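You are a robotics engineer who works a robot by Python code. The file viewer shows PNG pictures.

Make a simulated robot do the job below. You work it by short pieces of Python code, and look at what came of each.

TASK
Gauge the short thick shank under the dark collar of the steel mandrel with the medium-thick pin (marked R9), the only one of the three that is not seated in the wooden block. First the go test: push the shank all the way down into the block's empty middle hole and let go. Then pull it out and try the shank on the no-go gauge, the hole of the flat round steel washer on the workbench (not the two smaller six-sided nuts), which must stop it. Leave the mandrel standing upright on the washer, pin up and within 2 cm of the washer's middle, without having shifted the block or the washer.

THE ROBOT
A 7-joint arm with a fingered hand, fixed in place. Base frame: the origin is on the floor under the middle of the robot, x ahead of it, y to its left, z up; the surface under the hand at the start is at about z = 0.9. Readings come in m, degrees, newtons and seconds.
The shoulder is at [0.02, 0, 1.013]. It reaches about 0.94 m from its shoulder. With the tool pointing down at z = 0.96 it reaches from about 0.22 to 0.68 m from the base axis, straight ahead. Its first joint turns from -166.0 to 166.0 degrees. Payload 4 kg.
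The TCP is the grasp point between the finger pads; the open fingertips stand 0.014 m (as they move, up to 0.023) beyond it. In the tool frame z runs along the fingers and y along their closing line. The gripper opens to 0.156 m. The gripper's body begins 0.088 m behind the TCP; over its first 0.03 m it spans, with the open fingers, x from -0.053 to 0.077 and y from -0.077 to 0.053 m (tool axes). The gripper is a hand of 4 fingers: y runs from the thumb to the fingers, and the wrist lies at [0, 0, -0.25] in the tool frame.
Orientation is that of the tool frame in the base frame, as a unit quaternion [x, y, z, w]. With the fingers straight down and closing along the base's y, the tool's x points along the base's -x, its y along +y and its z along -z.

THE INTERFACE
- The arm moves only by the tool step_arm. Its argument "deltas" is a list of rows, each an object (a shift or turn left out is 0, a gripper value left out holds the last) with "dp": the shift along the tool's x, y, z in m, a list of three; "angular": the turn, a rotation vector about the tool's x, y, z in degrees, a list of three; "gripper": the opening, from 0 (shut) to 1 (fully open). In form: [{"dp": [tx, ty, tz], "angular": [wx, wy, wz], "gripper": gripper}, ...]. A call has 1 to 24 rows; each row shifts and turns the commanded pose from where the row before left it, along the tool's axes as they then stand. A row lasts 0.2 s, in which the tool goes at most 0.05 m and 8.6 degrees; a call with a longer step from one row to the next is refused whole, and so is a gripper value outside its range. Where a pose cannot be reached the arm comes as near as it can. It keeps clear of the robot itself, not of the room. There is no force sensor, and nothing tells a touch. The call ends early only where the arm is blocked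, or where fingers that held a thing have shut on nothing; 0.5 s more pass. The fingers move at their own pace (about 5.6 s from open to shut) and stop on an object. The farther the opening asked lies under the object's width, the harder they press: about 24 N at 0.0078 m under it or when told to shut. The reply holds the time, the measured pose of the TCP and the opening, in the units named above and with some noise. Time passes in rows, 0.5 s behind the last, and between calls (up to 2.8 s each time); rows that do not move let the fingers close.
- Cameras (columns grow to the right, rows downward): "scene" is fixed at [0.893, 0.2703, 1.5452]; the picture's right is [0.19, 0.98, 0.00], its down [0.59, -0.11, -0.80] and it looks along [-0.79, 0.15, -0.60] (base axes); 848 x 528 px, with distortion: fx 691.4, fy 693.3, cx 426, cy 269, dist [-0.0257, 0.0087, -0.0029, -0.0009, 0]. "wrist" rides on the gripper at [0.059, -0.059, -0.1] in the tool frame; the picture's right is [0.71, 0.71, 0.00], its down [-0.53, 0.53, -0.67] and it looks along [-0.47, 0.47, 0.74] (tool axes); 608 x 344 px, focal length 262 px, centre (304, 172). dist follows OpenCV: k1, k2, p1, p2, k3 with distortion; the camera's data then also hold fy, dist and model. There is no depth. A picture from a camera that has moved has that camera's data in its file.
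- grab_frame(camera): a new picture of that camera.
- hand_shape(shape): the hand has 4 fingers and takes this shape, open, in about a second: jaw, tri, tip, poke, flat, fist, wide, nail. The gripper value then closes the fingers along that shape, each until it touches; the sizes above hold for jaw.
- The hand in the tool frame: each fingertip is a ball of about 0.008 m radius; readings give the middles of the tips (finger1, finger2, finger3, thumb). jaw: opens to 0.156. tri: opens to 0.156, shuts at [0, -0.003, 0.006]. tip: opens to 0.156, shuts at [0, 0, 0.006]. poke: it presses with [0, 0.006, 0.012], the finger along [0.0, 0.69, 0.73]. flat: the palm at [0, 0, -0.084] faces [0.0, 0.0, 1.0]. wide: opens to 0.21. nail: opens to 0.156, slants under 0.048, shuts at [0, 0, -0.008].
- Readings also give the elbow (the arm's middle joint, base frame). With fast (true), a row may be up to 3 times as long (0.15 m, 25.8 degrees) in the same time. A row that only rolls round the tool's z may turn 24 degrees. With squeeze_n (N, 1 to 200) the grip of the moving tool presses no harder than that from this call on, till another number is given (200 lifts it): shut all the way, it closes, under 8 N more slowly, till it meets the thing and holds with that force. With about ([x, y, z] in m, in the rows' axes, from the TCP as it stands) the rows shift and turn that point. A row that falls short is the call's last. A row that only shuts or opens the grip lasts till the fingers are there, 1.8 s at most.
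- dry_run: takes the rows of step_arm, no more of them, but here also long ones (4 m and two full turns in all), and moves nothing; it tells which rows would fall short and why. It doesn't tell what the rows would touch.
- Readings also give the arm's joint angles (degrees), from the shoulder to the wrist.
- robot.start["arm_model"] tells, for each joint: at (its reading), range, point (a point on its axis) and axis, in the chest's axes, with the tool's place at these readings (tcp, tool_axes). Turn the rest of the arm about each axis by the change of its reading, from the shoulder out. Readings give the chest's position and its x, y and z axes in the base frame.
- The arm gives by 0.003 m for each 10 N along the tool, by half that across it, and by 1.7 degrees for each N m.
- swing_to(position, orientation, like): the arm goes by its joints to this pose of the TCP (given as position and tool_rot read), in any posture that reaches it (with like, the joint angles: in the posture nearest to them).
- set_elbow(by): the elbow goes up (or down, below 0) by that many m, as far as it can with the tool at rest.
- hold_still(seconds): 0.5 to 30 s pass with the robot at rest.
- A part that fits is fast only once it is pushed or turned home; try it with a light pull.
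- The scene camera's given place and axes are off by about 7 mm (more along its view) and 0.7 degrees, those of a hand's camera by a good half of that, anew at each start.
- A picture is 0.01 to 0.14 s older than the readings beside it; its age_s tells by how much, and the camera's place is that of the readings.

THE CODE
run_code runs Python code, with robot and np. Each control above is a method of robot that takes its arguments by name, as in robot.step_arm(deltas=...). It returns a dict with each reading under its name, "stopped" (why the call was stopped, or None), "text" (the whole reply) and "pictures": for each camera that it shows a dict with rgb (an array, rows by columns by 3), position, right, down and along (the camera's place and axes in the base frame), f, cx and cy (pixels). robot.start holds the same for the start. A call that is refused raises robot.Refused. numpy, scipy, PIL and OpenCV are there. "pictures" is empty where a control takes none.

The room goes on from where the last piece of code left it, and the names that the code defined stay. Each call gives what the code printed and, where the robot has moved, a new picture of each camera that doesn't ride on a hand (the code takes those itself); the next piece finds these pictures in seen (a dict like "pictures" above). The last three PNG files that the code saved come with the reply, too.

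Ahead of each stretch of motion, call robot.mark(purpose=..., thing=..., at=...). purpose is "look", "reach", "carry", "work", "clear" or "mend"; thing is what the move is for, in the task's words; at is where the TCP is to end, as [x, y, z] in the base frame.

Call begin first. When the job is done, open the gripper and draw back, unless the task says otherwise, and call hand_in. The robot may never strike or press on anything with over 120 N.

Request:
begin()

```text
The code runs in /workdir/runs/start0.
time: 0.0
position: [0.1933, 0.4431, 1.1382]
tool_rot: [0.0, 1.0, 0.0, 0.0]
width: 0.1561
shape: jaw
fingertips: [[0.0865, 0.0, 0.0057], [0.0001, 0.0858, 0.0058], [-0.0864, 0.0004, 0.0057], [-0.0002, -0.0863, 0.0058]]
joint angles: [-18.1, 41.6, 93.7, 70.5, 136.2, -106.8, -172.5]
elbow: [0.2136, 0.1012, 1.2554]
chest position: [-0.0002, -0.0009, 1.0128]
chest axes: [[1.0, 0.0, 0.0], [0.0, 1.0, 0.0], [0.0, 0.0, 1.0]]
at 0 s; pictures: scene
```

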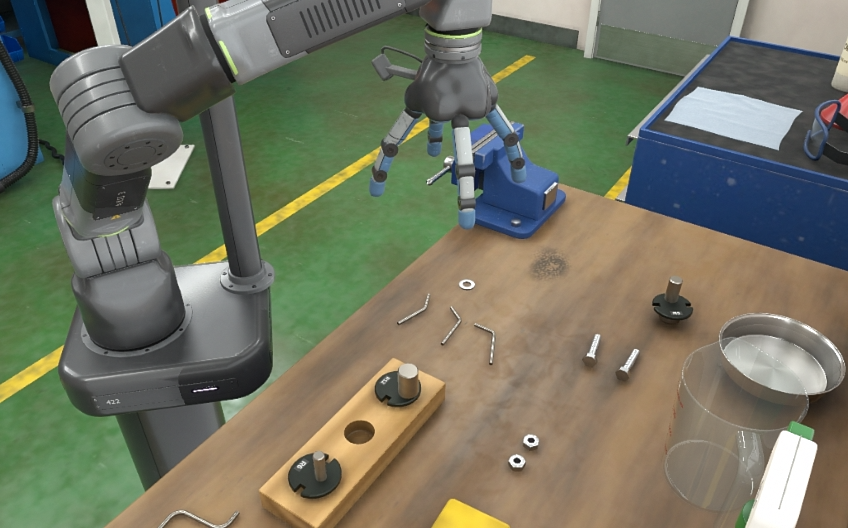

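```python
import numpy as np, cv2
from PIL import Image
print(robot.start.keys())
for k,v in robot.start.items():
    if k!='pictures': print(k, v)
s=robot.start['pictures']['scene']
print({k:v for k,v in s.items() if k!='rgb'})
r=robot.grab_frame(camera='wrist')
w=r['pictures']['wrist']
print({k:v for k,v in w.items() if k!='rgb'})
Image.fromarray(w['rgb']).resize((1216,688),Image.LANCZOS).save('w0.png')
def crop(img,x0,y0,x1,y1,sc,name):
    Image.fromarray(img[y0:y1,x0:x1]).resize(((x1-x0)*sc,(y1-y0)*sc),Image.BICUBIC).save(name)
crop(s['rgb'],250,340,470,528,5,'b.png')
crop(s['rgb'],630,260,720,340,10,'m.png')
```

```text
dict_keys(['stopped', 'text', 'time', 'position', 'tool_rot', 'width', 'shape', 'fingertips', 'joint angles', 'elbow', 'chest position', 'chest axes', 'pictures', 'arm_model'])
stopped None
text time: 0.0
position: [0.1933, 0.4431, 1.1382]
tool_rot: [0.0, 1.0, 0.0, 0.0]
width: 0.1561
shape: jaw
fingertips: [[0.0865, 0.0, 0.0057], [0.0001, 0.0858, 0.0058], [-0.0864, 0.0004, 0.0057], [-0.0002, -0.0863, 0.0058]]
joint angles: [-18.1, 41.6, 93.7, 70.5, 136.2, -106.8, -172.5]
elbow: [0.2136, 0.1012, 1.2554]
chest position: [-0.0002, -0.0009, 1.0128]
chest axes: [[1.0, 0.0, 0.0], [0.0, 1.0, 0.0], [0.0, 0.0, 1.0]]
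time 0.0
position [0.1933, 0.4431, 1.1382]
tool_rot [0.0, 1.0, 0.0, 0.0]
width 0.1561
shape jaw
fingertips [[0.0865, 0.0, 0.0057], [0.0001, 0.0858, 0.0058], [-0.0864, 0.0004, 0.0057], [-0.0002, -0.0863, 0.0058]]
joint angles [-18.1, 41.6, 93.7, 70.5, 136.2, -106.8, -172.5]
elbow [0.2136, 0.1012, 1.2554]
chest position [-0.0002, -0.0009, 1.0128]
chest axes [[1.0, 0.0, 0.0], [0.0, 1.0, 0.0], [0.0, 0.0, 1.0]]
arm_model {'at': [-18.1, 41.62, 93.72, 70.53, 136.18, -106.85, -172.46], 'range': [[-164.0, 164.0], [-84.0, 118.0], [-147.0, 147.0], [2.0, 147.0], [-164.0, 164.0], [-115.0, 55.0], [-172.0, 172.0]], 'point': [[0.02, 0.0, -0.1647], [0.02, 0.0, 0.0], [0.0817, 0.0202, 0.073], [0.2123, 0.102, 0.2451], [0.2243, 0.2083, 0.3046], [0.1932, 0.4433, 0.3764], [0.1932, 0.4433, 0.3064]], 'axis': [[0.0, 0.0, -1.0], [-0.3107, 0.9505, 0.0], [0.6313, 0.2064, 0.7476], [-0.6889, -0.2936, 0.6627], [-0.1255, 0.9488, 0.2899], [0.9914, 0.1311, 0.0], [0.0, 0.0, -1.0]], 'slides': [False, False, False, False, False, False, False], 'tcp': [0.1932, 0.4433, 0.1261], 'tool_axes': [[-1.0, 0.0002, 0.0], [0.0002, 1.0, 0.0], [0.0, 0.0, -1.0]]}
{'position': array([0.893 , 0.2703, 1.5452]), 'right': array([0.1898, 0.9818, 0.    ]), 'down': array([ 0.5858, -0.1133, -0.8025]), 'along': array([-0.7879,  0.1523, -0.5967]), 'f': 691.4, 'cx': 426.0, 'cy': 269.0, 'fy': 693.3, 'dist': array([-0.0257,  0.0087, -0.0029, -0.0009,  0.    ]), 'model': 'radial', 'age_s': 0.029}
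{'position': array([0.1345, 0.3848, 1.2392]), 'right': array([-7.085e-01,  7.057e-01,  2.000e-04]), 'down': array([0.5252, 0.5269, 0.6682]), 'along': array([ 0.4715,  0.4734, -0.744 ]), 'f': 262.0, 'cx': 304.0, 'cy': 172.0, 'age_s': 0.027}
at 0 s; pictures: w0.png, b.png, m.png
```

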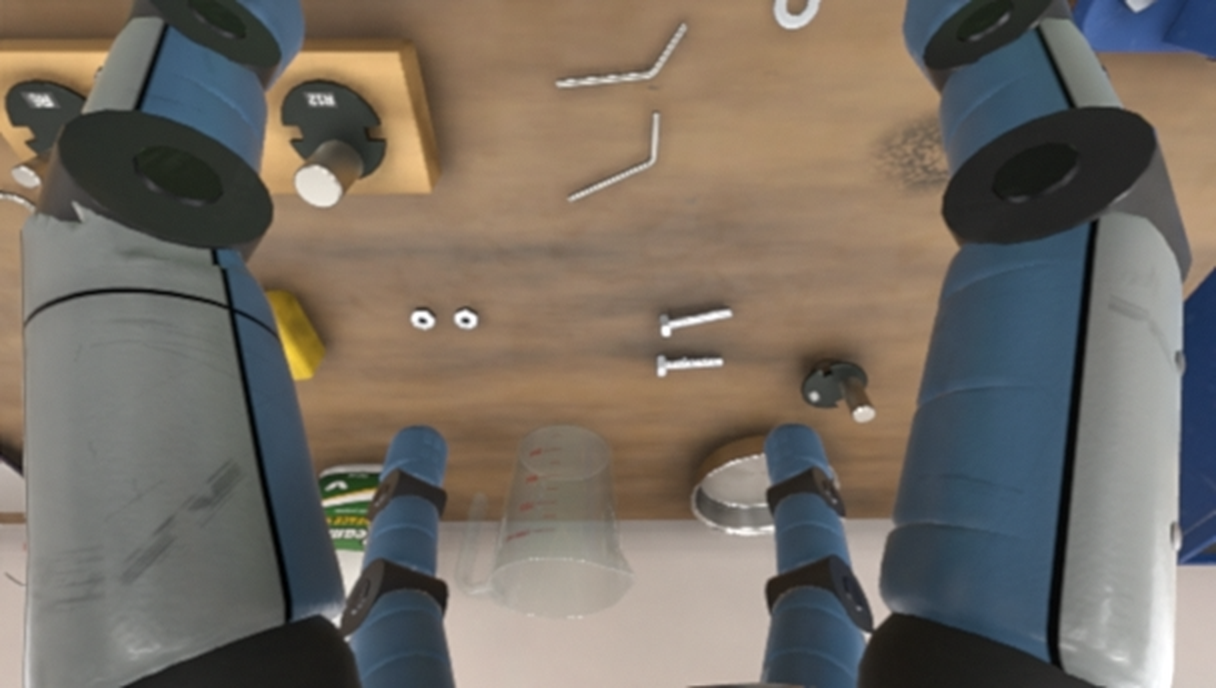

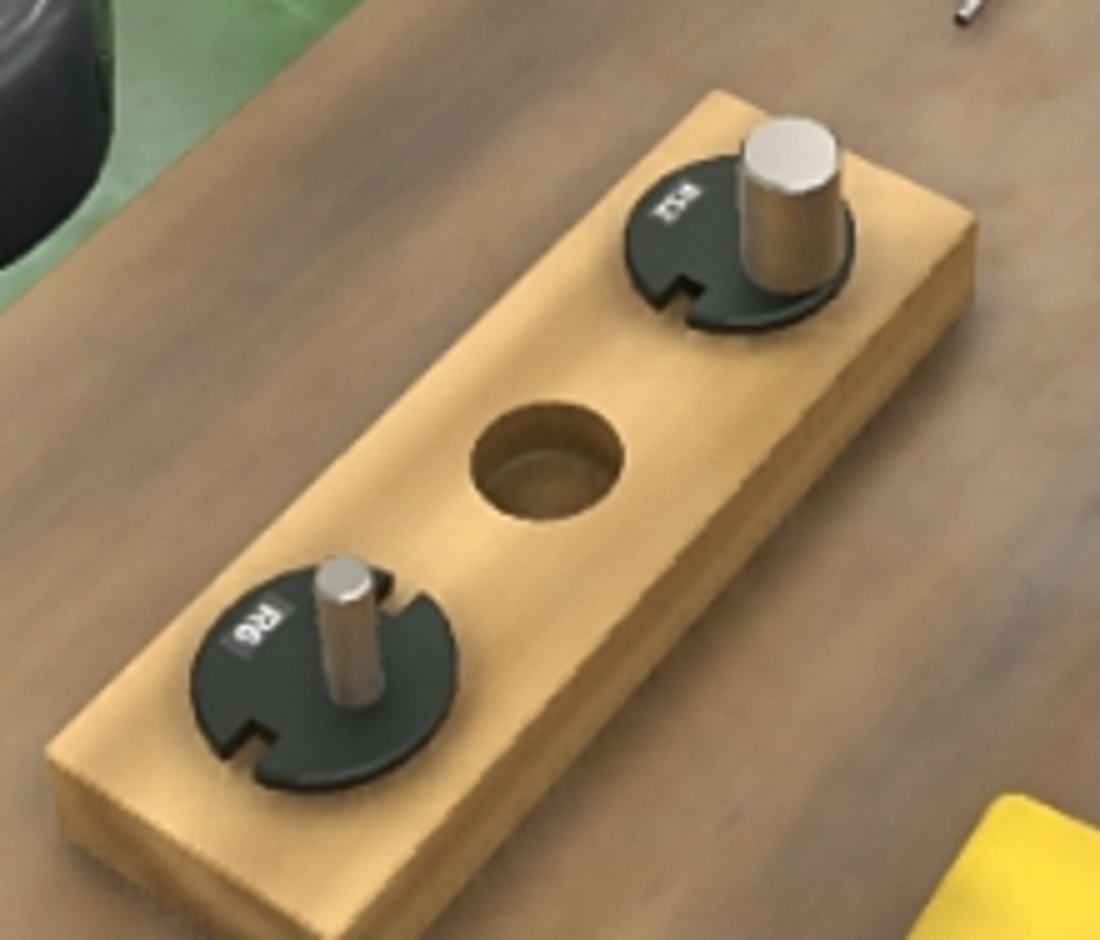

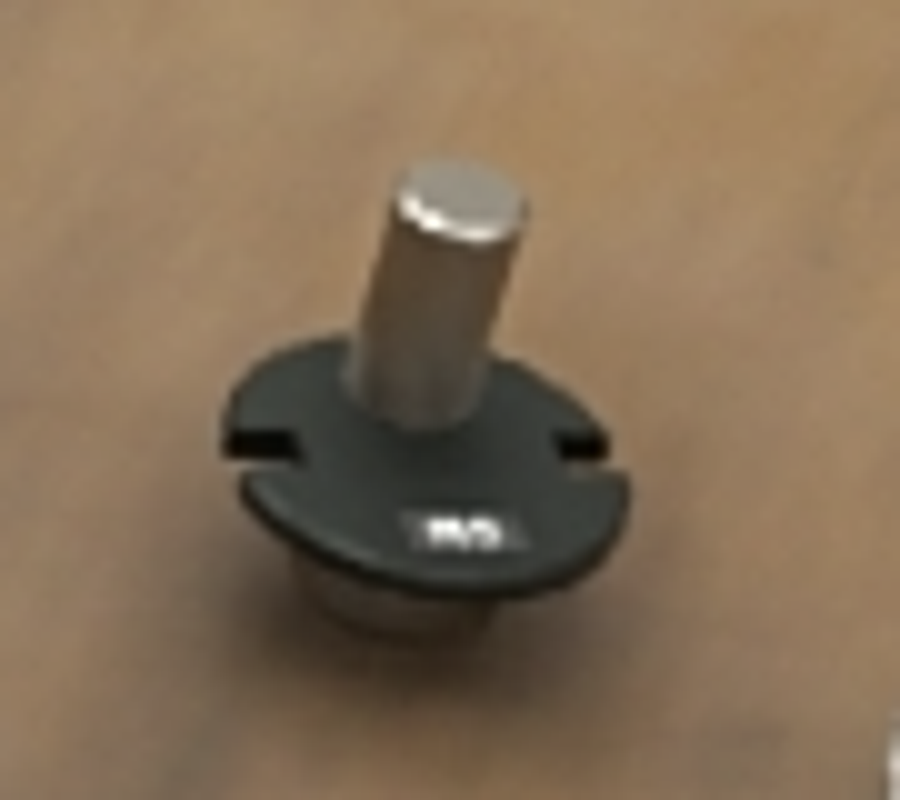

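```python
from scipy.spatial.transform import Rotation as Rot
from scipy.optimize import least_squares
def grab(cam,n=6):
    ims=[];ps=[]
    for i in range(n):
        r=robot.grab_frame(camera=cam); p=r['pictures'][cam]; ims.append(p['rgb'].astype(float)); ps.append((p,r))
    p=dict(ps[-1][0]); p['rgb']=np.clip(np.mean(ims,0)+.5,0,255).astype(np.uint8); p['fl']=np.mean(ims,0)
    for k in ['position','right','down','along']:
        p[k]=np.mean([q[0][k] for q in ps],0)
    p['tcp']=np.mean([q[1]['position'] for q in ps],0)
    p['rot']=Rot.from_quat([q[1]['tool_rot'] for q in ps]).mean()
    p['tips']=np.mean([q[1]['fingertips'] for q in ps],0)
    p['time']=ps[-1][1]['time']
    return p
def camR(c):
    M=np.array([c['right'],c['down'],c['along']]); u,_,vt=np.linalg.svd(M); return u@vt
def K(c): return np.array([[c['f'],0,c['cx']],[0,c.get('fy',c['f']),c['cy']],[0,0,1.]])
def D(c): return np.array(c.get('dist',np.zeros(5)),float)
def proj(c,P):
    P=np.atleast_2d(P).astype(float); X=(P-c['position'])@camR(c).T
    x=X[:,0]/X[:,2]; y=X[:,1]/X[:,2]; k1,k2,p1,p2,k3=D(c); r2=x*x+y*y
    g=1+k1*r2+k2*r2**2+k3*r2**3
    xd=x*g+2*p1*x*y+p2*(r2+2*x*x); yd=y*g+p1*(r2+2*y*y)+2*p2*x*y
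    return np.c_[c['f']*xd+c['cx'],c.get('fy',c['f'])*yd+c['cy']]
def ray(c,uv):
    n=cv2.undistortPoints(np.array(uv,float).reshape(-1,1,2),K(c),D(c)).reshape(-1,2)
    d=np.c_[n,np.ones(len(n))]@camR(c); return d/np.linalg.norm(d,axis=1)[:,None]
def onz(c,uv,z):
    d=ray(c,uv); t=(z-c['position'][2])/d[:,2]; return c['position']+d*t[:,None]
def tri(obs):
    A=np.zeros((3,3));b=np.zeros(3)
    for c,uv in obs:
        d=ray(c,uv)[0]; M=np.eye(3)-np.outer(d,d); A+=M; b+=M@c['position']
    P=np.linalg.solve(A,b); return P,[np.round(proj(c,P)[0]-uv,1) for c,uv in obs]
def crop(img,x0,y0,x1,y1,sc,name=None,pts=None,grid=10):
    im=cv2.resize(np.ascontiguousarray(img[y0:y1,x0:x1]),None,fx=sc,fy=sc,interpolation=cv2.INTER_CUBIC)
    if grid:
        for x in range(-(-x0//grid)*grid,x1,grid):
            X=int((x-x0+.5)*sc); cv2.line(im,(X,0),(X,8),(255,255,0),1); cv2.putText(im,str(x),(X-12,20),0,.35,(255,255,0),1)
        for y in range(-(-y0//grid)*grid,y1,grid):
            Y=int((y-y0+.5)*sc); cv2.line(im,(0,Y),(8,Y),(255,255,0),1); cv2.putText(im,str(y),(10,Y+4),0,.35,(255,255,0),1)
    if pts is not None:
        for u,v in pts: cv2.circle(im,(int(round((u-x0+.5)*sc-.5)),int(round((v-y0+.5)*sc-.5))),1,(255,0,0),-1)
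    if name: Image.fromarray(im).save(name)
    return im
np.set_printoptions(precision=4,suppress=True,linewidth=150)
S0=grab('scene',8); W0=grab('wrist',8)
print(S0['time'],W0['time'])
crop(W0['rgb'],0,0,260,180,5,'a.png')
crop(W0['rgb'],260,0,470,230,5,'b.png')
crop(S0['rgb'],380,260,660,480,5,'c.png')
```

```text
Traceback (most recent call last):
  File "code2", line 48, in <module>
    S0=grab('scene',8); W0=grab('wrist',8)
  File "code2", line 11, in grab
    p['tcp']=np.mean([q[1]['position'] for q in ps],0)
                      ~~~~^^^^^^^^^^^^
KeyError: 'position'
at 0 s; pictures: none, as the robot has not moved
```

```python
r=robot.grab_frame(camera='wrist'); print(r.keys(), r['text'])
def grab(cam,n=6):
    ps=[robot.grab_frame(camera=cam)['pictures'][cam] for i in range(n)]
    fl=np.mean([p['rgb'].astype(float) for p in ps],0)
    p=dict(ps[-1]); p['rgb']=np.clip(fl+.5,0,255).astype(np.uint8); p['fl']=fl
    for k in ['position','right','down','along']:
        p[k]=np.mean([q[k] for q in ps],0)
    p['all']=ps
    return p
S0=grab('scene',8); W0=grab('wrist',8)
print([q['position'] for q in W0['all']], np.std([q['rgb'].astype(float) for q in W0['all']],0).mean())
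crop(W0['rgb'],0,0,260,180,5,'a.png')
crop(W0['rgb'],260,0,470,230,5,'b.png')
crop(S0['rgb'],380,260,660,480,5,'c.png');
```

```text
dict_keys(['stopped', 'text', 'taken', 'pictures']) taken
[array([0.1345, 0.3848, 1.2392]), array([0.1345, 0.3848, 1.2392]), array([0.1345, 0.3848, 1.2392]), array([0.1345, 0.3848, 1.2392]), array([0.1345, 0.3848, 1.2392]), array([0.1345, 0.3848, 1.2392]), array([0.1345, 0.3848, 1.2392]), array([0.1345, 0.3848, 1.2392])] 3.862441960769193
at 0 s; pictures: a.png, b.png, c.png
```

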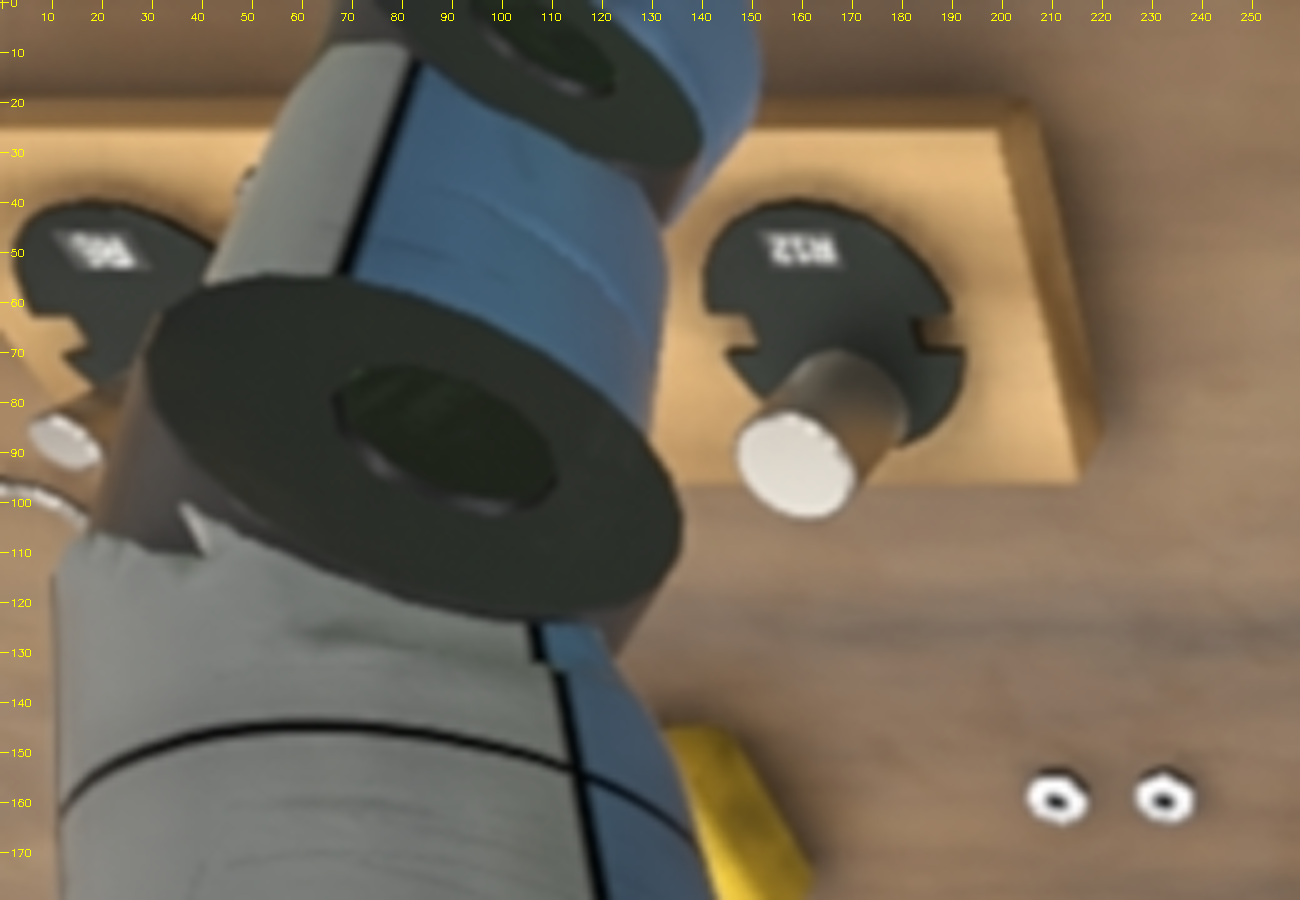

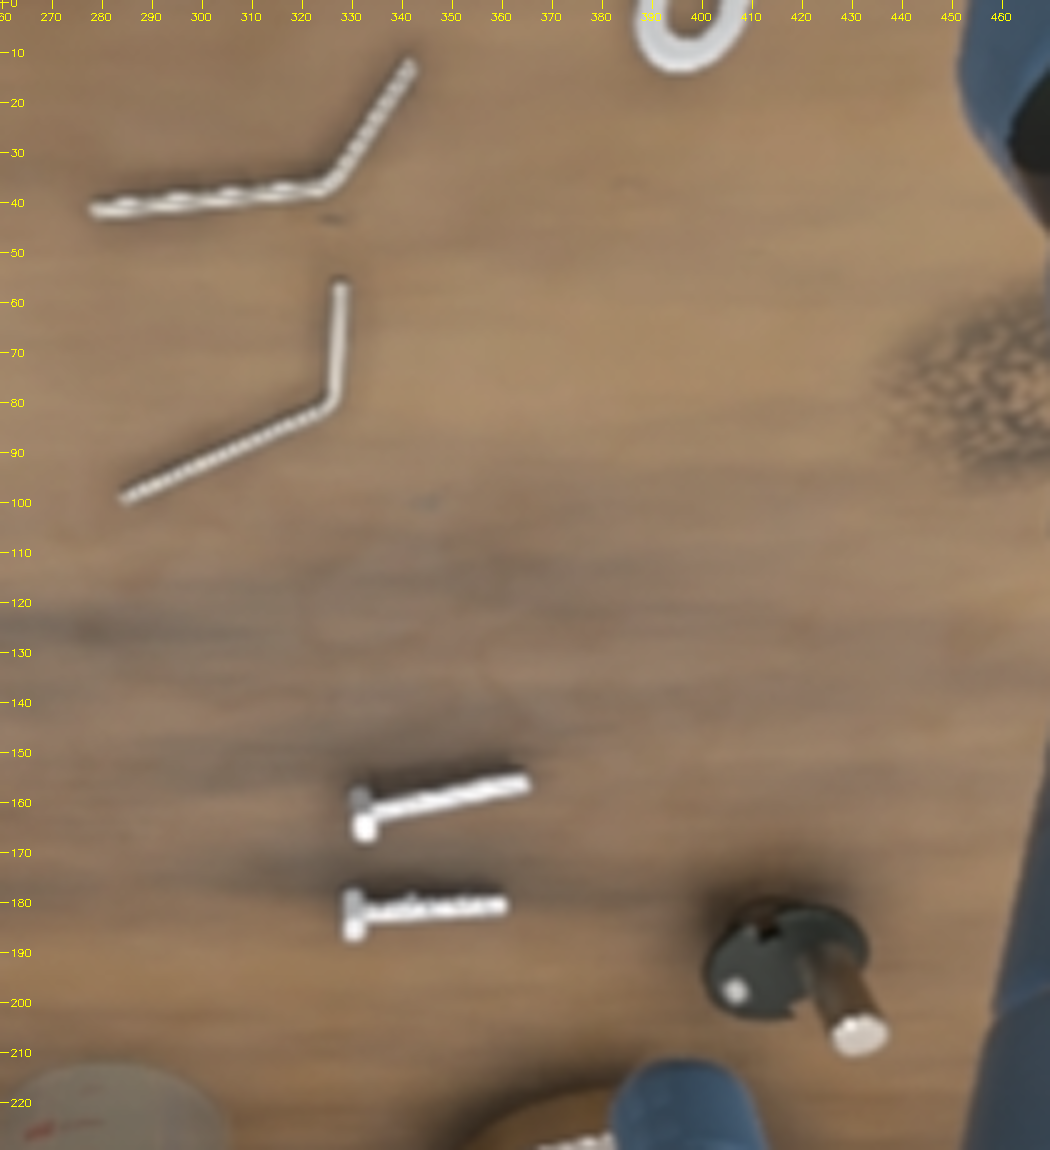

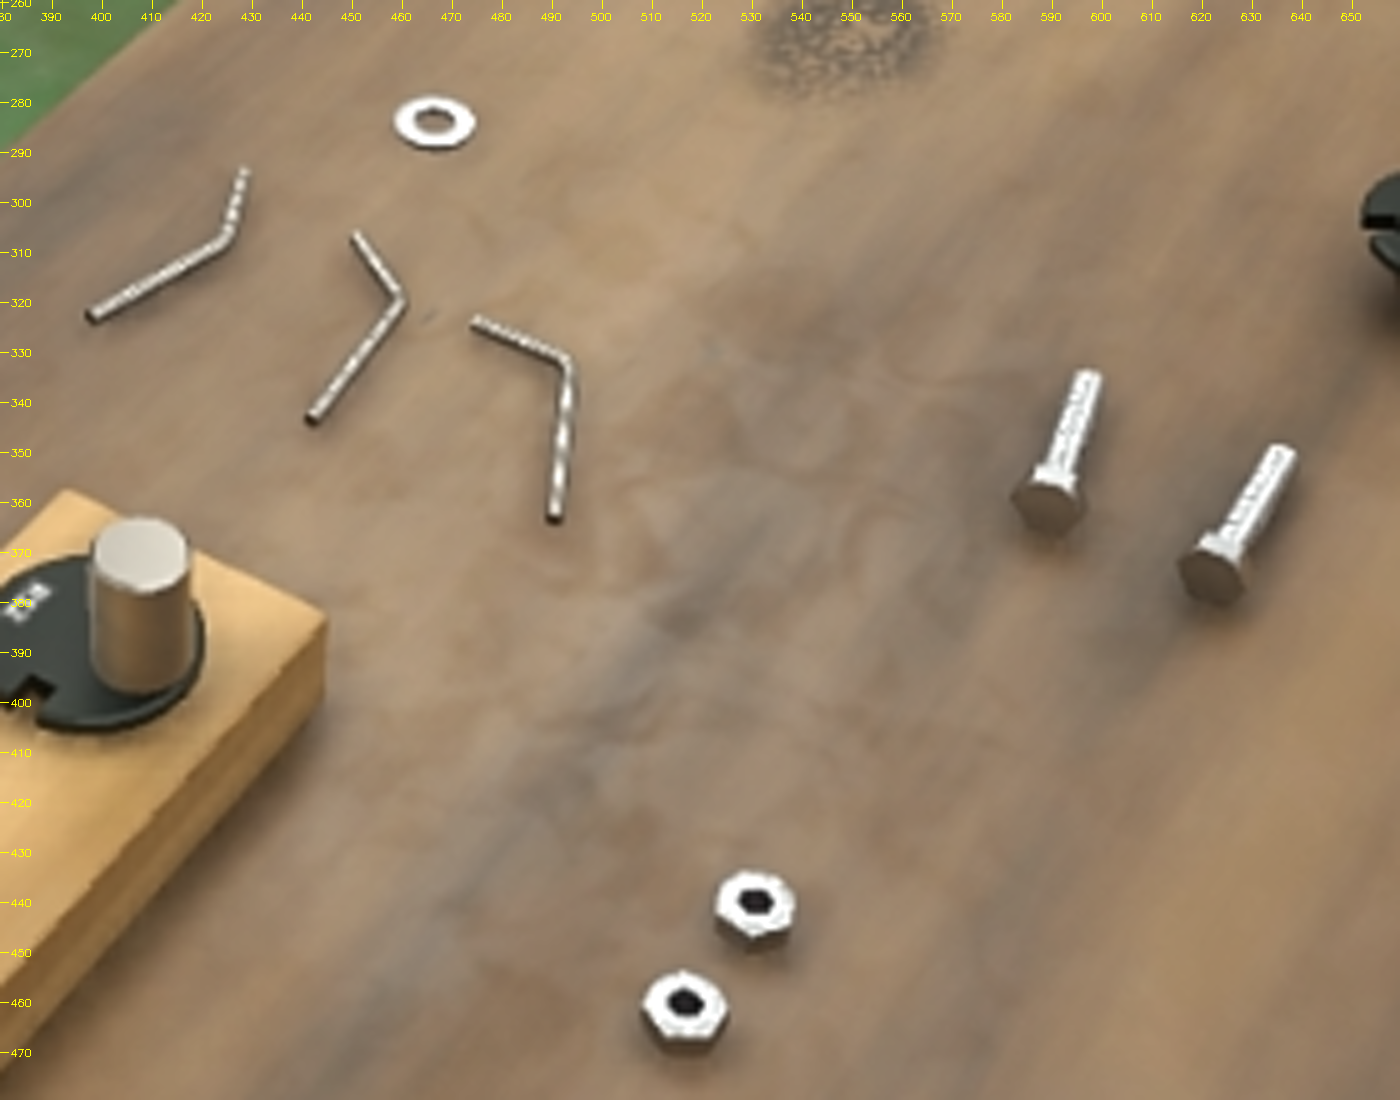

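```python
F={'R12':((407.8,370.2),(158.6,92.6)),'R6':((318.6,455.2),(12.6,87.8)),'R9':((675.7,279.5),(431.4,206.6)),
'nutA':((516.6,460.2),(211.0,159.6)),'nutB':((530.6,440.0),(232.6,159.4)),
'c1':((393.2,357.4),(199.2,25.6)),'c2':((445.0,383.0),(215.4,96.0)),
'w2a':((442,343.4),(278,41.6)),'w2b':((460,319.4),(325.6,36.8)),'w2c':((450.6,306.4),(341.8,12.2)),
'w3a':((490.4,363),(284,99.4)),'w3b':((493.4,332),(326,80.4)),'w3c':((474.2,323.8),(327.8,56.4)),
'washer':((466.6,283.8),(397.8,1.0))}
for k,(a,b) in F.items():
    print(k,*tri([(S0,a),(W0,b)]))
st=robot.start
R0=Rot.from_quat(st['tool_rot']); tips=np.array(st['position'])+R0.apply(st['fingertips'])
print(proj(S0,tips),proj(W0,tips))
def sphere_outline(c,P,r,n=40):
    d=P-c['position'];L=np.linalg.norm(d);d/=L;a=np.cross(d,[0.1,0.2,1]);a/=np.linalg.norm(a);b=np.cross(d,a);t=np.linspace(0,2*np.pi,n,endpoint=False)
    return proj(c,P-d*r*r/L+r*np.sqrt(1-r*r/L/L)*(np.outer(np.cos(t),a)+np.outer(np.sin(t),b)))
crop(S0['rgb'],350,20,560,240,5,'a.png',pts=np.vstack([sphere_outline(S0,t,.008,20) for t in tips]))
crop(W0['rgb'],150,180,460,344,4,'b.png',pts=np.vstack([sphere_outline(W0,t,.008) for t in tips[1:3]]));
```

```text
R12 [0.3299 0.3605 0.9764] [array([ 2.3, -0.1]), array([-2.3, -1.9])]
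R6 [0.433  0.2507 0.9768] [array([2.3, 0.4]), array([-3. , -1.6])]
R9 [0.2165 0.7535 0.9654] [array([ 0.4, -0.5]), array([-0.4, -0.4])]
nutA [0.4284 0.466  0.912 ] [array([ 1.9, -0.6]), array([-1., -1.])]
nutB [0.4036 0.4904 0.9117] [array([ 1.8, -0.7]), array([-1., -1.])]
c1 [0.2607 0.3533 0.9325] [array([ 2.5, -0. ]), array([-2.4, -2.7])]
c2 [0.3165 0.4085 0.9329] [array([ 2.5, -0.4]), array([-1.9, -1.9])]
w2a [0.2204 0.4253 0.908 ] [array([ 2.1, -0.4]), array([-1.7, -2.1])]
w2b [0.1774 0.4604 0.9088] [array([ 2.1, -0.6]), array([-1.7, -2.3])]
w2c [0.1483 0.4538 0.9099] [array([ 2.4, -0.6]), array([-2. , -2.9])]
w3a [0.2693 0.4793 0.9086] [array([ 2. , -0.7]), array([-1.4, -1.6])]
w3b [0.2115 0.4995 0.9088] [array([ 2. , -0.8]), array([-1.5, -1.8])]
w3c [0.19   0.4782 0.9089] [array([ 2.4, -0.8]), array([-1.9, -2.4])]
washer [0.0996 0.4887 0.9088] [array([ 1.9, -0.7]), array([-1.6, -2.4])]
[[441.8268 153.1417]
 [525.938  179.5271]
 [475.0696 225.212 ]
 [385.175  193.4097]] [[473.4529  18.2477]
 [393.7852 224.8943]
 [212.3225 225.5442]
 [132.3941  18.3638]]
at 0 s; pictures: a.png, b.png
```

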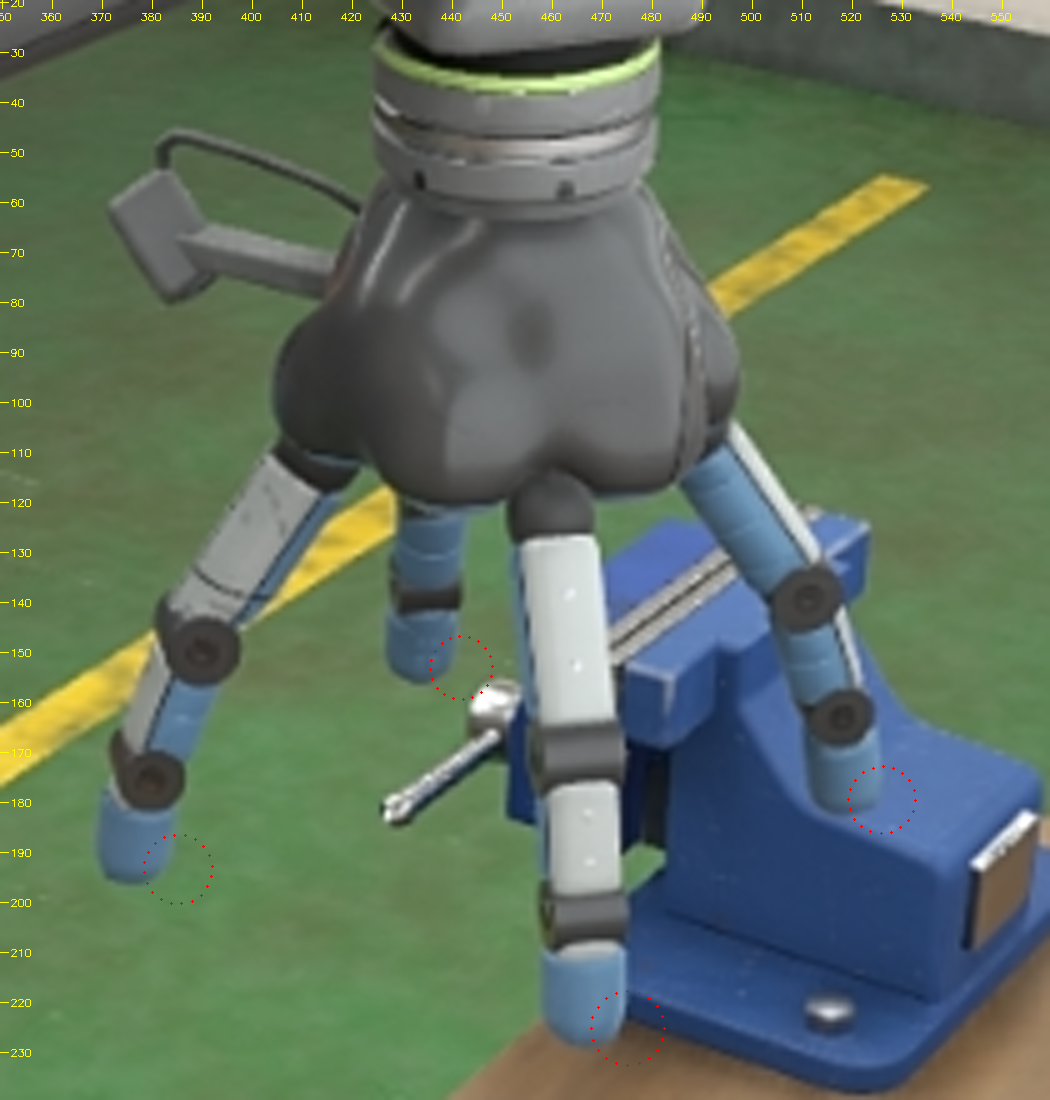

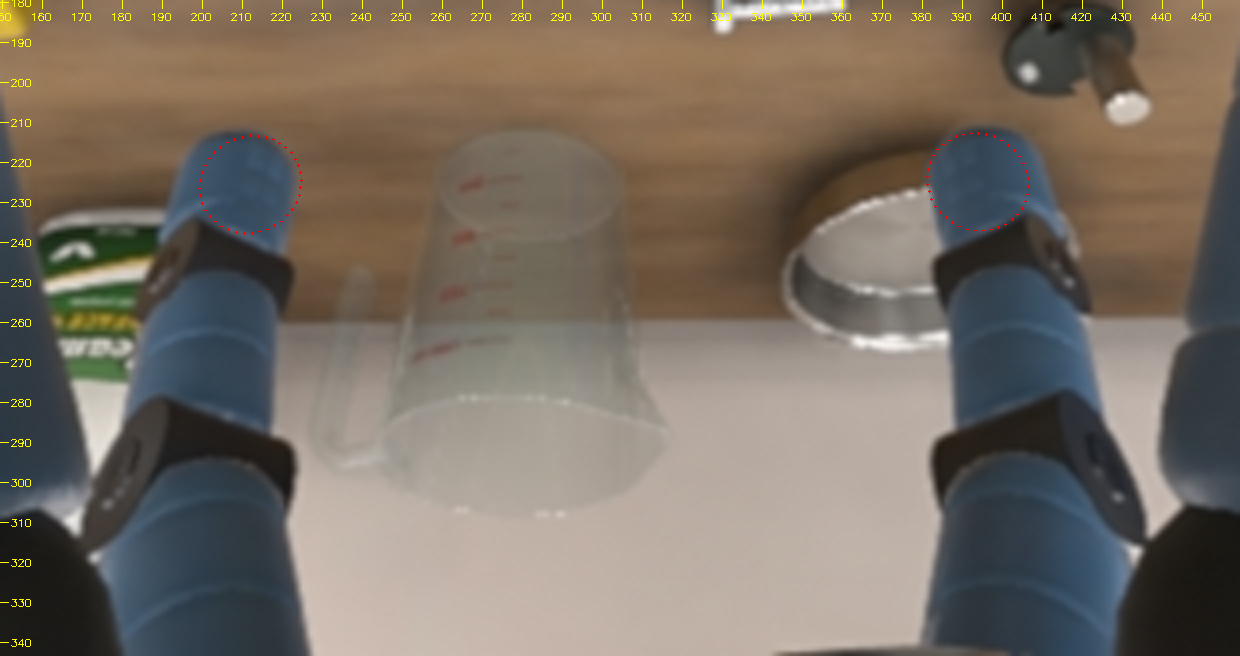

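```python
def adj_scene(c,p):
    d=dict(c); M=Rot.from_rotvec(p[3:6]).apply(camR(c)); d['right'],d['down'],d['along']=M; d['position']=c['position']+p[:3]; d['cx']=c['cx']-.5; d['cy']=c['cy']-.5; return d
def adj_wrist(c,p):
    d=dict(c); M=camR(c); d['position']=c['position']+p[:3]@M
    d['right'],d['down'],d['along']=Rot.from_rotvec(p[3:6]@M).apply(M); d['cx']=c['cx']-.5; d['cy']=c['cy']-.5; return d
tipS=np.array([(433.6,149.6),(518.5,175.6),(466.4,221.7),(376.5,189.5)])
tipW=np.array([(394.5,224.2),(210.8,224.8)])
names=list(F)
def res(x):
    s=adj_scene(S0,x[:6]); w=adj_wrist(W0,x[6:12]); P=x[13:].reshape(-1,3); r=[x[:3]/.005,x[3:6]/np.radians(.5),x[6:9]/.0025,x[9:12]/np.radians(.3)]
    r.append(((proj(s,tips)-tipS)/.7).ravel()); r.append(((proj(w,tips[1:3])-tipW)/1.0).ravel())
    r.append(((proj(s,P)-[F[k][0] for k in names])/.4).ravel()); r.append(((proj(w,P)-[F[k][1] for k in names])/.5).ravel())
    r.append(np.array([(P[i,2]-x[12])/.0005 for i,k in enumerate(names) if k[:2] in('w2','w3')]))
    return np.concatenate(r)
x0=np.r_[np.zeros(12),.908,np.ravel([tri([(S0,F[k][0]),(W0,F[k][1])])[0] for k in names])]
o=least_squares(res,x0,x_scale=1e-3); x=o.x; sd=np.sqrt(np.diag(np.linalg.inv(o.jac.T@o.jac)))
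print(o.cost,x[:3],np.degrees(x[3:6]),x[6:9],np.degrees(x[9:12]),x[12],sd[:13])
for i,k in enumerate(names): print(k,x[13+3*i:16+3*i],sd[13+3*i:16+3*i])
pS=x[:6].copy(); pW=x[6:12].copy()
Sa=adj_scene(S0,pS); Wa=adj_wrist(W0,pW)
crop(S0['rgb'],640,268,705,335,16,'a.png',grid=5)
crop(S0['rgb'],335,355,430,455,11,'b.png',grid=5)
crop(S0['rgb'],280,440,350,505,16,'c.png',grid=5);
```

```text
6.014082488602392 [ 0.0007  0.0027 -0.0003] [ 0.1546 -0.2617 -0.3818] [-0.0004  0.0007  0.0033] [-0.0326  0.1042 -0.0214] 0.9024924601715217 [0.0031 0.0027 0.0033 0.0035 0.0036 0.0032 0.0008 0.0009 0.0008 0.0042 0.0037 0.0033 0.0015]
R12 [0.3337 0.3662 0.973 ] [0.001  0.0009 0.0012]
R6 [0.4359 0.2561 0.9743] [0.0014 0.0013 0.0014]
R9 [0.2196 0.7655 0.9586] [0.0014 0.0018 0.0018]
nutA [0.433  0.4723 0.908 ] [0.0014 0.0012 0.0017]
nutB [0.4083 0.4969 0.9074] [0.0013 0.0012 0.0016]
c1 [0.2641 0.3593 0.9285] [0.001  0.0009 0.0014]
c2 [0.3204 0.4145 0.9287] [0.0011 0.0009 0.0014]
w2a [0.2237 0.432  0.9025] [0.001  0.0009 0.0015]
w2b [0.1802 0.4678 0.9024] [0.0011 0.001  0.0016]
w2c [0.1505 0.4613 0.9026] [0.0011 0.001  0.0016]
w3a [0.2731 0.4865 0.9027] [0.0011 0.001  0.0015]
w3b [0.2148 0.5072 0.9024] [0.0011 0.001  0.0015]
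w3c [0.193  0.4857 0.9024] [0.0011 0.001  0.0015]
washer [0.1005 0.4971 0.9001] [0.0014 0.0011 0.002 ]
at 0 s; pictures: a.png, b.png, c.png
```

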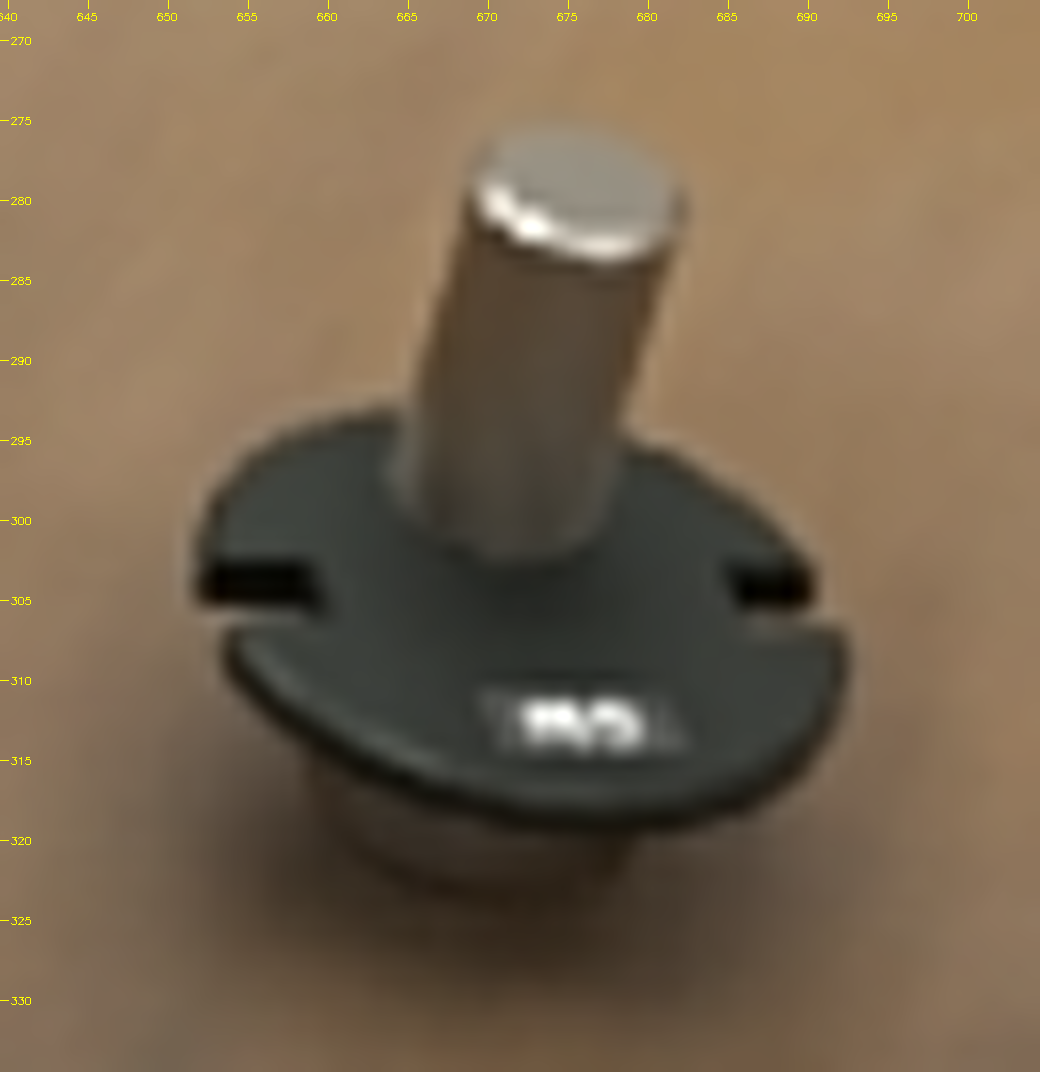

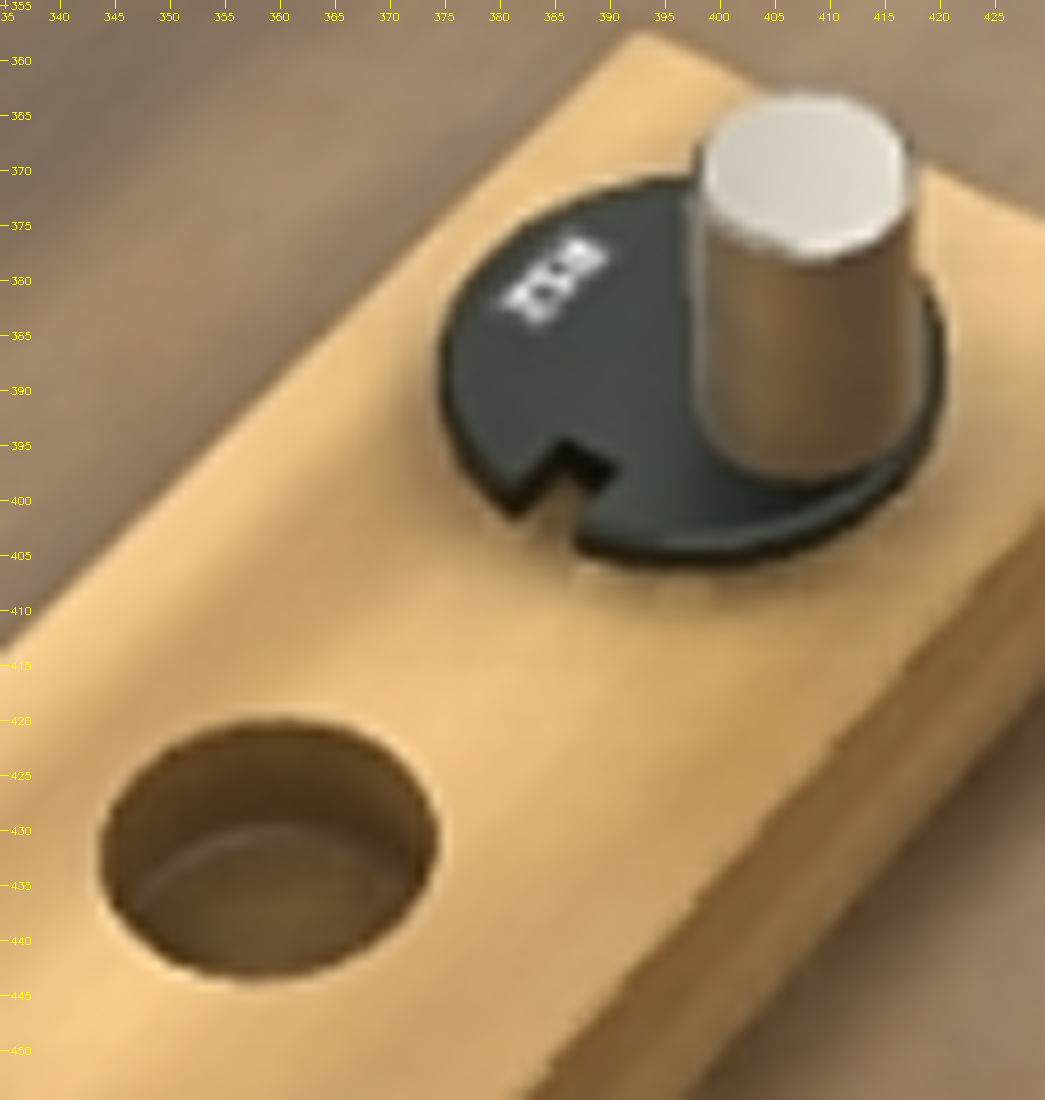

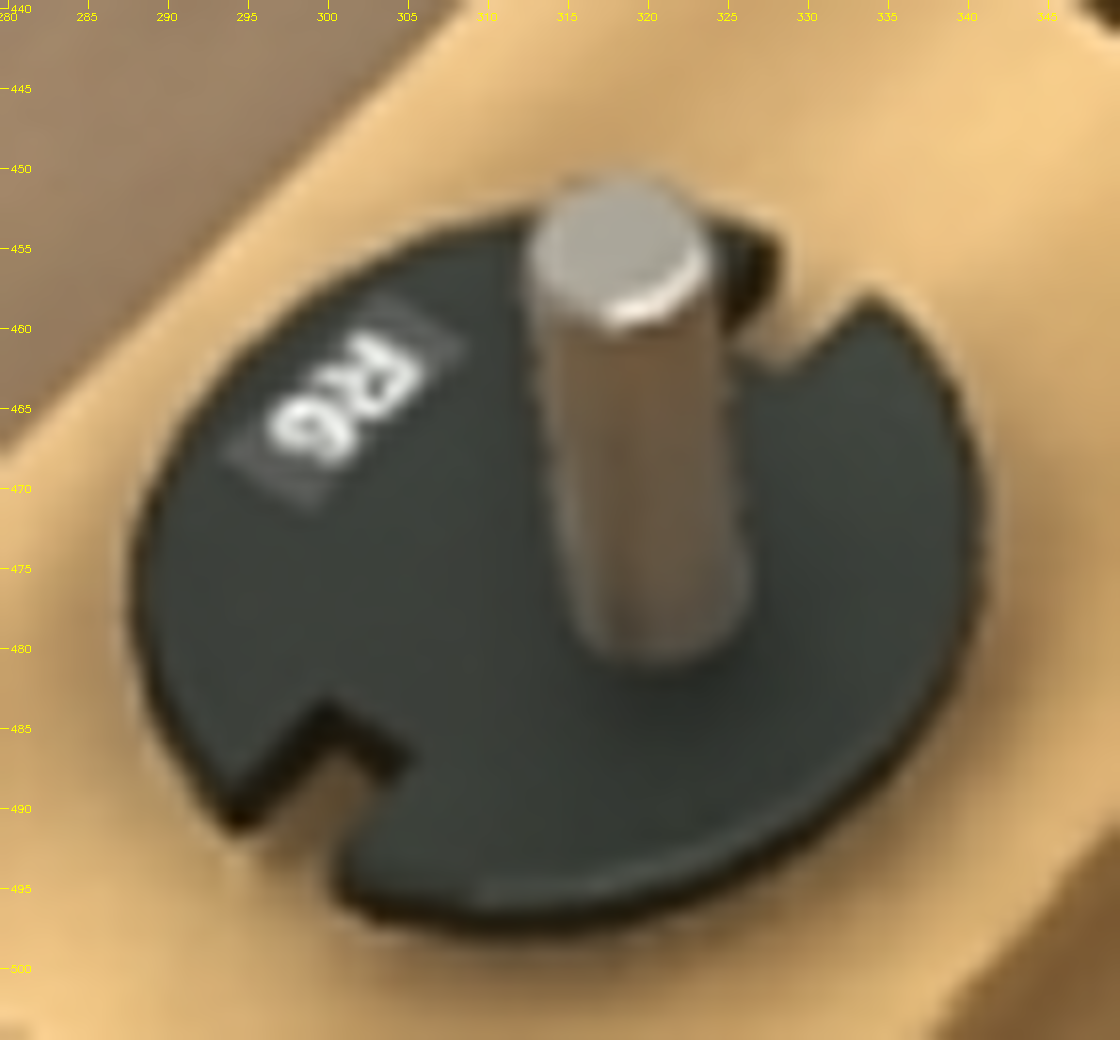

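```python
from scipy.ndimage import map_coordinates, gaussian_filter1d
def circ(C,r,ang,R=None):
    a=np.radians(ang); L=np.c_[r*np.cos(a),r*np.sin(a),0*a]
    return np.array(C)+(L if R is None else R.apply(L))
def snap(c,uv,n,rng=2.5,sign=0):
    # subpixel edge along n
    t=np.arange(-rng-1,rng+1.01,.1); out=[];st=[]
    for p,d in zip(uv,n):
        xs=p[0]+t*d[0]; ys=p[1]+t*d[1]
        if 'spl' not in c:
            from scipy.ndimage import spline_filter
            c['spl']=[spline_filter(c['fl'][...,k]) for k in range(3)]
        v=np.array([map_coordinates(c['spl'][k],[ys,xs],order=3,prefilter=False,mode='mirror') for k in range(3)])
        g=gaussian_filter1d(v,4,axis=1,order=1,mode='nearest')*10
        m=np.linalg.norm(g,axis=0) if sign==0 else sign*g.sum(0)/np.sqrt(3)
        i=10+np.argmax(m[10:-10]); out.append(p+t[i]*d); st.append(m[i] if 10<i<len(t)-11 else 0)
    return np.array(out),np.array(st)
def circ_edges(c,C,r,ang,rng=2.5,sign=0,R=None,thr=6):
    ang=np.array(ang,float); uv=proj(c,circ(C,r,ang,R)); t=proj(c,circ(C,r,ang+.5,R))-uv; n=np.c_[t[:,1],-t[:,0]]; n/=np.linalg.norm(n,axis=1)[:,None]
    n*=np.sign(((uv-proj(c,C))*n).sum(1))[:,None]
    e,s=snap(c,uv,n,rng,sign); return e[s>thr]
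def fitc(P,r=None):
    f=(lambda x:np.linalg.norm(P[:,:2]-x[:2],axis=1)-(x[2] if r is None else r))
    m=P[:,:2].mean(0); o=least_squares(f,[m[0],m[1],.02],loss='soft_l1',f_scale=.0003,x_scale=1e-3); return o.x,np.std(o.fun)
def fit_circle(c,C,r,ang,sign=0,rng=2.5,fixr=None):
    C=np.array(C,float)
    for i in range(3):
        e=circ_edges(c,C,r,ang,rng,sign); x,s=fitc(onz(c,e,C[2]),fixr); C[:2]=x[:2]; r=x[2] if fixr is None else fixr
    return C,r,s,e
A=np.arange(0,360,6)
zb=.9285
H=fit_circle(Sa,onz(Sa,(359,431.8),zb)[0],.018,A,1); print('hole',H[:3])
Ws=fit_circle(Sa,onz(Sa,(466.6,283.8),.9025)[0],.012,A,-1); print('washer',Ws[:3])
for k,uv,z,r in [('R12',(407.8,370.2),.9735,.012),('R6',(318.3,455.2),.9735,.006),('R9',(675.6,279.7),.9586,.009)]:
    print(k,fit_circle(Sa,onz(Sa,uv,z)[0],r,A,0,1.5)[:3])
# hole bottom
for d in [.012,.014,.016,.018,.02]:
    u=proj(Sa,circ(H[0]-[0,0,d],H[1],A)); print(d,u[:,1].min())
# collars: far edges
for z in [.9315,.9325,.9335,.9345]:
    print(z,'R12',fit_circle(Sa,onz(Sa,(397.5,387.3),z)[0],.027,np.arange(175,290,4),1)[:3],'R6',fit_circle(Sa,onz(Sa,(314.3,474.2),z)[0],.027,np.r_[np.arange(175,290,4),np.arange(75,120,4)],1)[:3])
print(fit_circle(Sa,onz(Sa,(314.3,476.2),zb)[0],.027,np.r_[np.arange(-30,75,4),np.arange(260,300,4)],1)[:3])
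print(fit_circle(Sa,onz(Sa,(397.5,389.3),zb)[0],.027,np.r_[np.arange(-30,75,4),np.arange(260,300,4)],1)[:3])
print('R9 collar',fit_circle(Sa,onz(Sa,(672,305.2),.9186)[0],.027,np.r_[np.arange(85,115,4),np.arange(185,240,4),np.arange(35,60,4)],1)[:3])
print(onz(Sa,[(672,305.2),(675.8,312.4),(659,303.8),(685.5,304.3)],.9186))
```

```text
hole (array([0.3749, 0.3022, 0.9285]), np.float64(0.017258086433871705), np.float64(0.00014317557176955244))
washer (array([0.1034, 0.4964, 0.9025]), np.float64(0.011655255127220212), np.float64(0.00027437599836778616))
R12 (array([0.334 , 0.3664, 0.9735]), np.float64(0.011134986682570567), np.float64(0.0007026195641626787))
R6 (array([0.4352, 0.2561, 0.9735]), np.float64(0.005765458812211682), np.float64(0.0003351727637692335))
R9 (array([0.2196, 0.7653, 0.9586]), np.float64(0.008988214214399265), np.float64(0.0007373340854290928))
0.012 426.67078354754574
0.014 427.8056255304789
0.016 428.93698893044757
0.018 430.06488931435206
0.02 431.18934215985587
0.9315 R12 (array([0.3192, 0.3564, 0.9315]), np.float64(0.028812894035104106), np.float64(0.00022392225789817766)) R6 (array([0.4251, 0.2488, 0.9315]), np.float64(0.028303660493668198), np.float64(0.0004430962288585429))
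0.9325 R12 (array([0.3202, 0.3563, 0.9325]), np.float64(0.028784108342800027), np.float64(0.00021431343737941024)) R6 (array([0.4259, 0.2488, 0.9325]), np.float64(0.028256336258147892), np.float64(0.0004440447527197905))
0.9335 R12 (array([0.3212, 0.3561, 0.9335]), np.float64(0.028759309023461428), np.float64(0.00021543331204218908)) R6 (array([0.4267, 0.2488, 0.9335]), np.float64(0.028218983706351248), np.float64(0.0004446099223407541))
0.9345 R12 (array([0.3221, 0.356 , 0.9345]), np.float64(0.028750797991824315), np.float64(0.000213607188895293)) R6 (array([0.4274, 0.2489, 0.9345]), np.float64(0.02816819407667133), np.float64(0.0004420854059854315))
(array([0.425 , 0.2488, 0.9285]), np.float64(0.028345783143667255), np.float64(0.0002179212835529917))
(array([0.319 , 0.3559, 0.9285]), np.float64(0.027907459462109502), np.float64(0.00014900281597079142))
R9 collar (array([0.2279, 0.7653, 0.9186]), np.float64(0.028182248666596806), np.float64(0.0003248581979852601))
[[0.2275 0.7653 0.9186]
 [0.243  0.7631 0.9186]
 [0.221  0.7485 0.9186]
 [0.2295 0.7852 0.9186]]
at 0 s; pictures: none, as the robot has not moved
```

```python
am=robot.start['arm_model']; q0=np.array(am['at']); PT=np.array(am['point']); AX=np.array(am['axis']); RG=np.array(am['range']); CH=np.array([0,0,1.0128])
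def fk(q,full=False):
    R=Rot.identity(); t=np.zeros(3); pts=[]
    for i in range(7):
        pts.append(R.apply(PT[i])+t+CH)
        Ri=Rot.from_rotvec(AX[i]/np.linalg.norm(AX[i])*np.radians(q[i]-q0[i])); t=t+R.apply(PT[i]-Ri.apply(PT[i])); R=R*Ri
    p=R.apply(am['tcp'])+t+CH; Rt=R*Rot.from_matrix(np.array(am['tool_axes']).T)
    return (p,Rt,pts) if full else (p,Rt)
for e in [2,10,15,20,25,30,35,40,45,50,60,70]:
    q=q0.copy(); q[3]=e; pts=fk(q,True)[2]; print(e,np.linalg.norm(pts[5]-pts[1]))
def ori(az,tilt,yaw):
    # yaw about world z from start orientation, then lean so the fingers point out along azimuth az
    a=np.radians(az); ax=np.array([np.sin(a),-np.cos(a),0])
    return Rot.from_rotvec(ax*np.radians(tilt))*Rot.from_euler('z',yaw,degrees=True)*R0
def row(p,R,p2,R2,g=None):
    d={'dp':R.inv().apply(np.array(p2)-p).tolist(),'angular':np.degrees((R.inv()*R2).as_rotvec()).tolist()}
    if g is not None: d['gripper']=float(g)
    return d
p0=np.array(st['position'])
for tilt in [20,25,28,30,32,35]:
    R=ori(75.4,tilt,30.4); G=np.array([.2196,.7653,.945])-R.apply([0,0,.006])
    print(tilt,np.linalg.norm(G-R.apply([0,0,.25])-[.02,0,1.013]),robot.dry_run(deltas=[row(p0,R0,G,R)])['text'])
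```

```text
2 0.691160349609498
10 0.6938424082176914
15 0.693807527802167
20 0.6924559900794801
25 0.6897903915386375
30 0.6858158537078403
35 0.6805400144143482
40 0.6739730148061706
45 0.6661274822284657
50 0.6570185090854529
60 0.6350827825478849
70 0.6083348388104581
20 0.7242029056469332 would fall short: row 1 (row 1: joint 6, 7 at its end (1 is at the shoulder); short by 0.28 m and 28.0 degrees; no clear posture reaches the last pose from here; it does with the tool turned by [29.0, -8.0, 0.0] degrees about the base axes)
fingertips at the last pose, as now bent (base frame): [[0.146, 0.726, 0.925], [0.175, 0.836, 0.967], [0.293, 0.805, 0.967], [0.264, 0.695, 0.925]]
25 0.7021357934064728 would fall short: row 1 (row 1: joint 6, 7 at its end (1 is at the shoulder); short by 0.268 m and 28.0 degrees; no clear posture reaches the last pose from here; it does with the tool turned by [15.0, -4.0, 0.0] degrees about the base axes)
fingertips at the last pose, as now bent (base frame): [[0.147, 0.727, 0.92], [0.175, 0.834, 0.972], [0.292, 0.803, 0.972], [0.265, 0.697, 0.92]]
28 0.6890828301264169 would fall short: row 1 (row 1: joint 6, 7 at its end (1 is at the shoulder); short by 0.268 m and 30.0 degrees; another posture of the arm reaches the last pose)
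fingertips at the last pose, as now bent (base frame): [[0.147, 0.729, 0.918], [0.174, 0.833, 0.975], [0.292, 0.802, 0.975], [0.265, 0.698, 0.918]]
30 0.6804866540135783 would fall short: row 1 (row 1: joint 6, 7 at its end (1 is at the shoulder); short by 0.266 m and 31.0 degrees; another posture of the arm reaches the last pose)
fingertips at the last pose, as now bent (base frame): [[0.147, 0.73, 0.916], [0.174, 0.832, 0.977], [0.292, 0.801, 0.977], [0.265, 0.699, 0.916]]
32 0.6719913988139586 would fall short: row 1 (row 1: joint 6, 7 at its end (1 is at the shoulder); short by 0.256 m and 30.0 degrees; another posture of the arm reaches the last pose)
fingertips at the last pose, as now bent (base frame): [[0.148, 0.731, 0.914], [0.174, 0.831, 0.978], [0.291, 0.8, 0.978], [0.265, 0.7, 0.914]]
35 0.6594694043893052 would fall short: row 1 (row 1: joint 6, 7 at its end (1 is at the shoulder); short by 0.256 m and 32.0 degrees; another posture of the arm reaches the last pose)
fingertips at the last pose, as now bent (base frame): [[0.148, 0.733, 0.911], [0.173, 0.829, 0.981], [0.291, 0.798, 0.981], [0.266, 0.702, 0.911]]
at 0 s; pictures: scene
```

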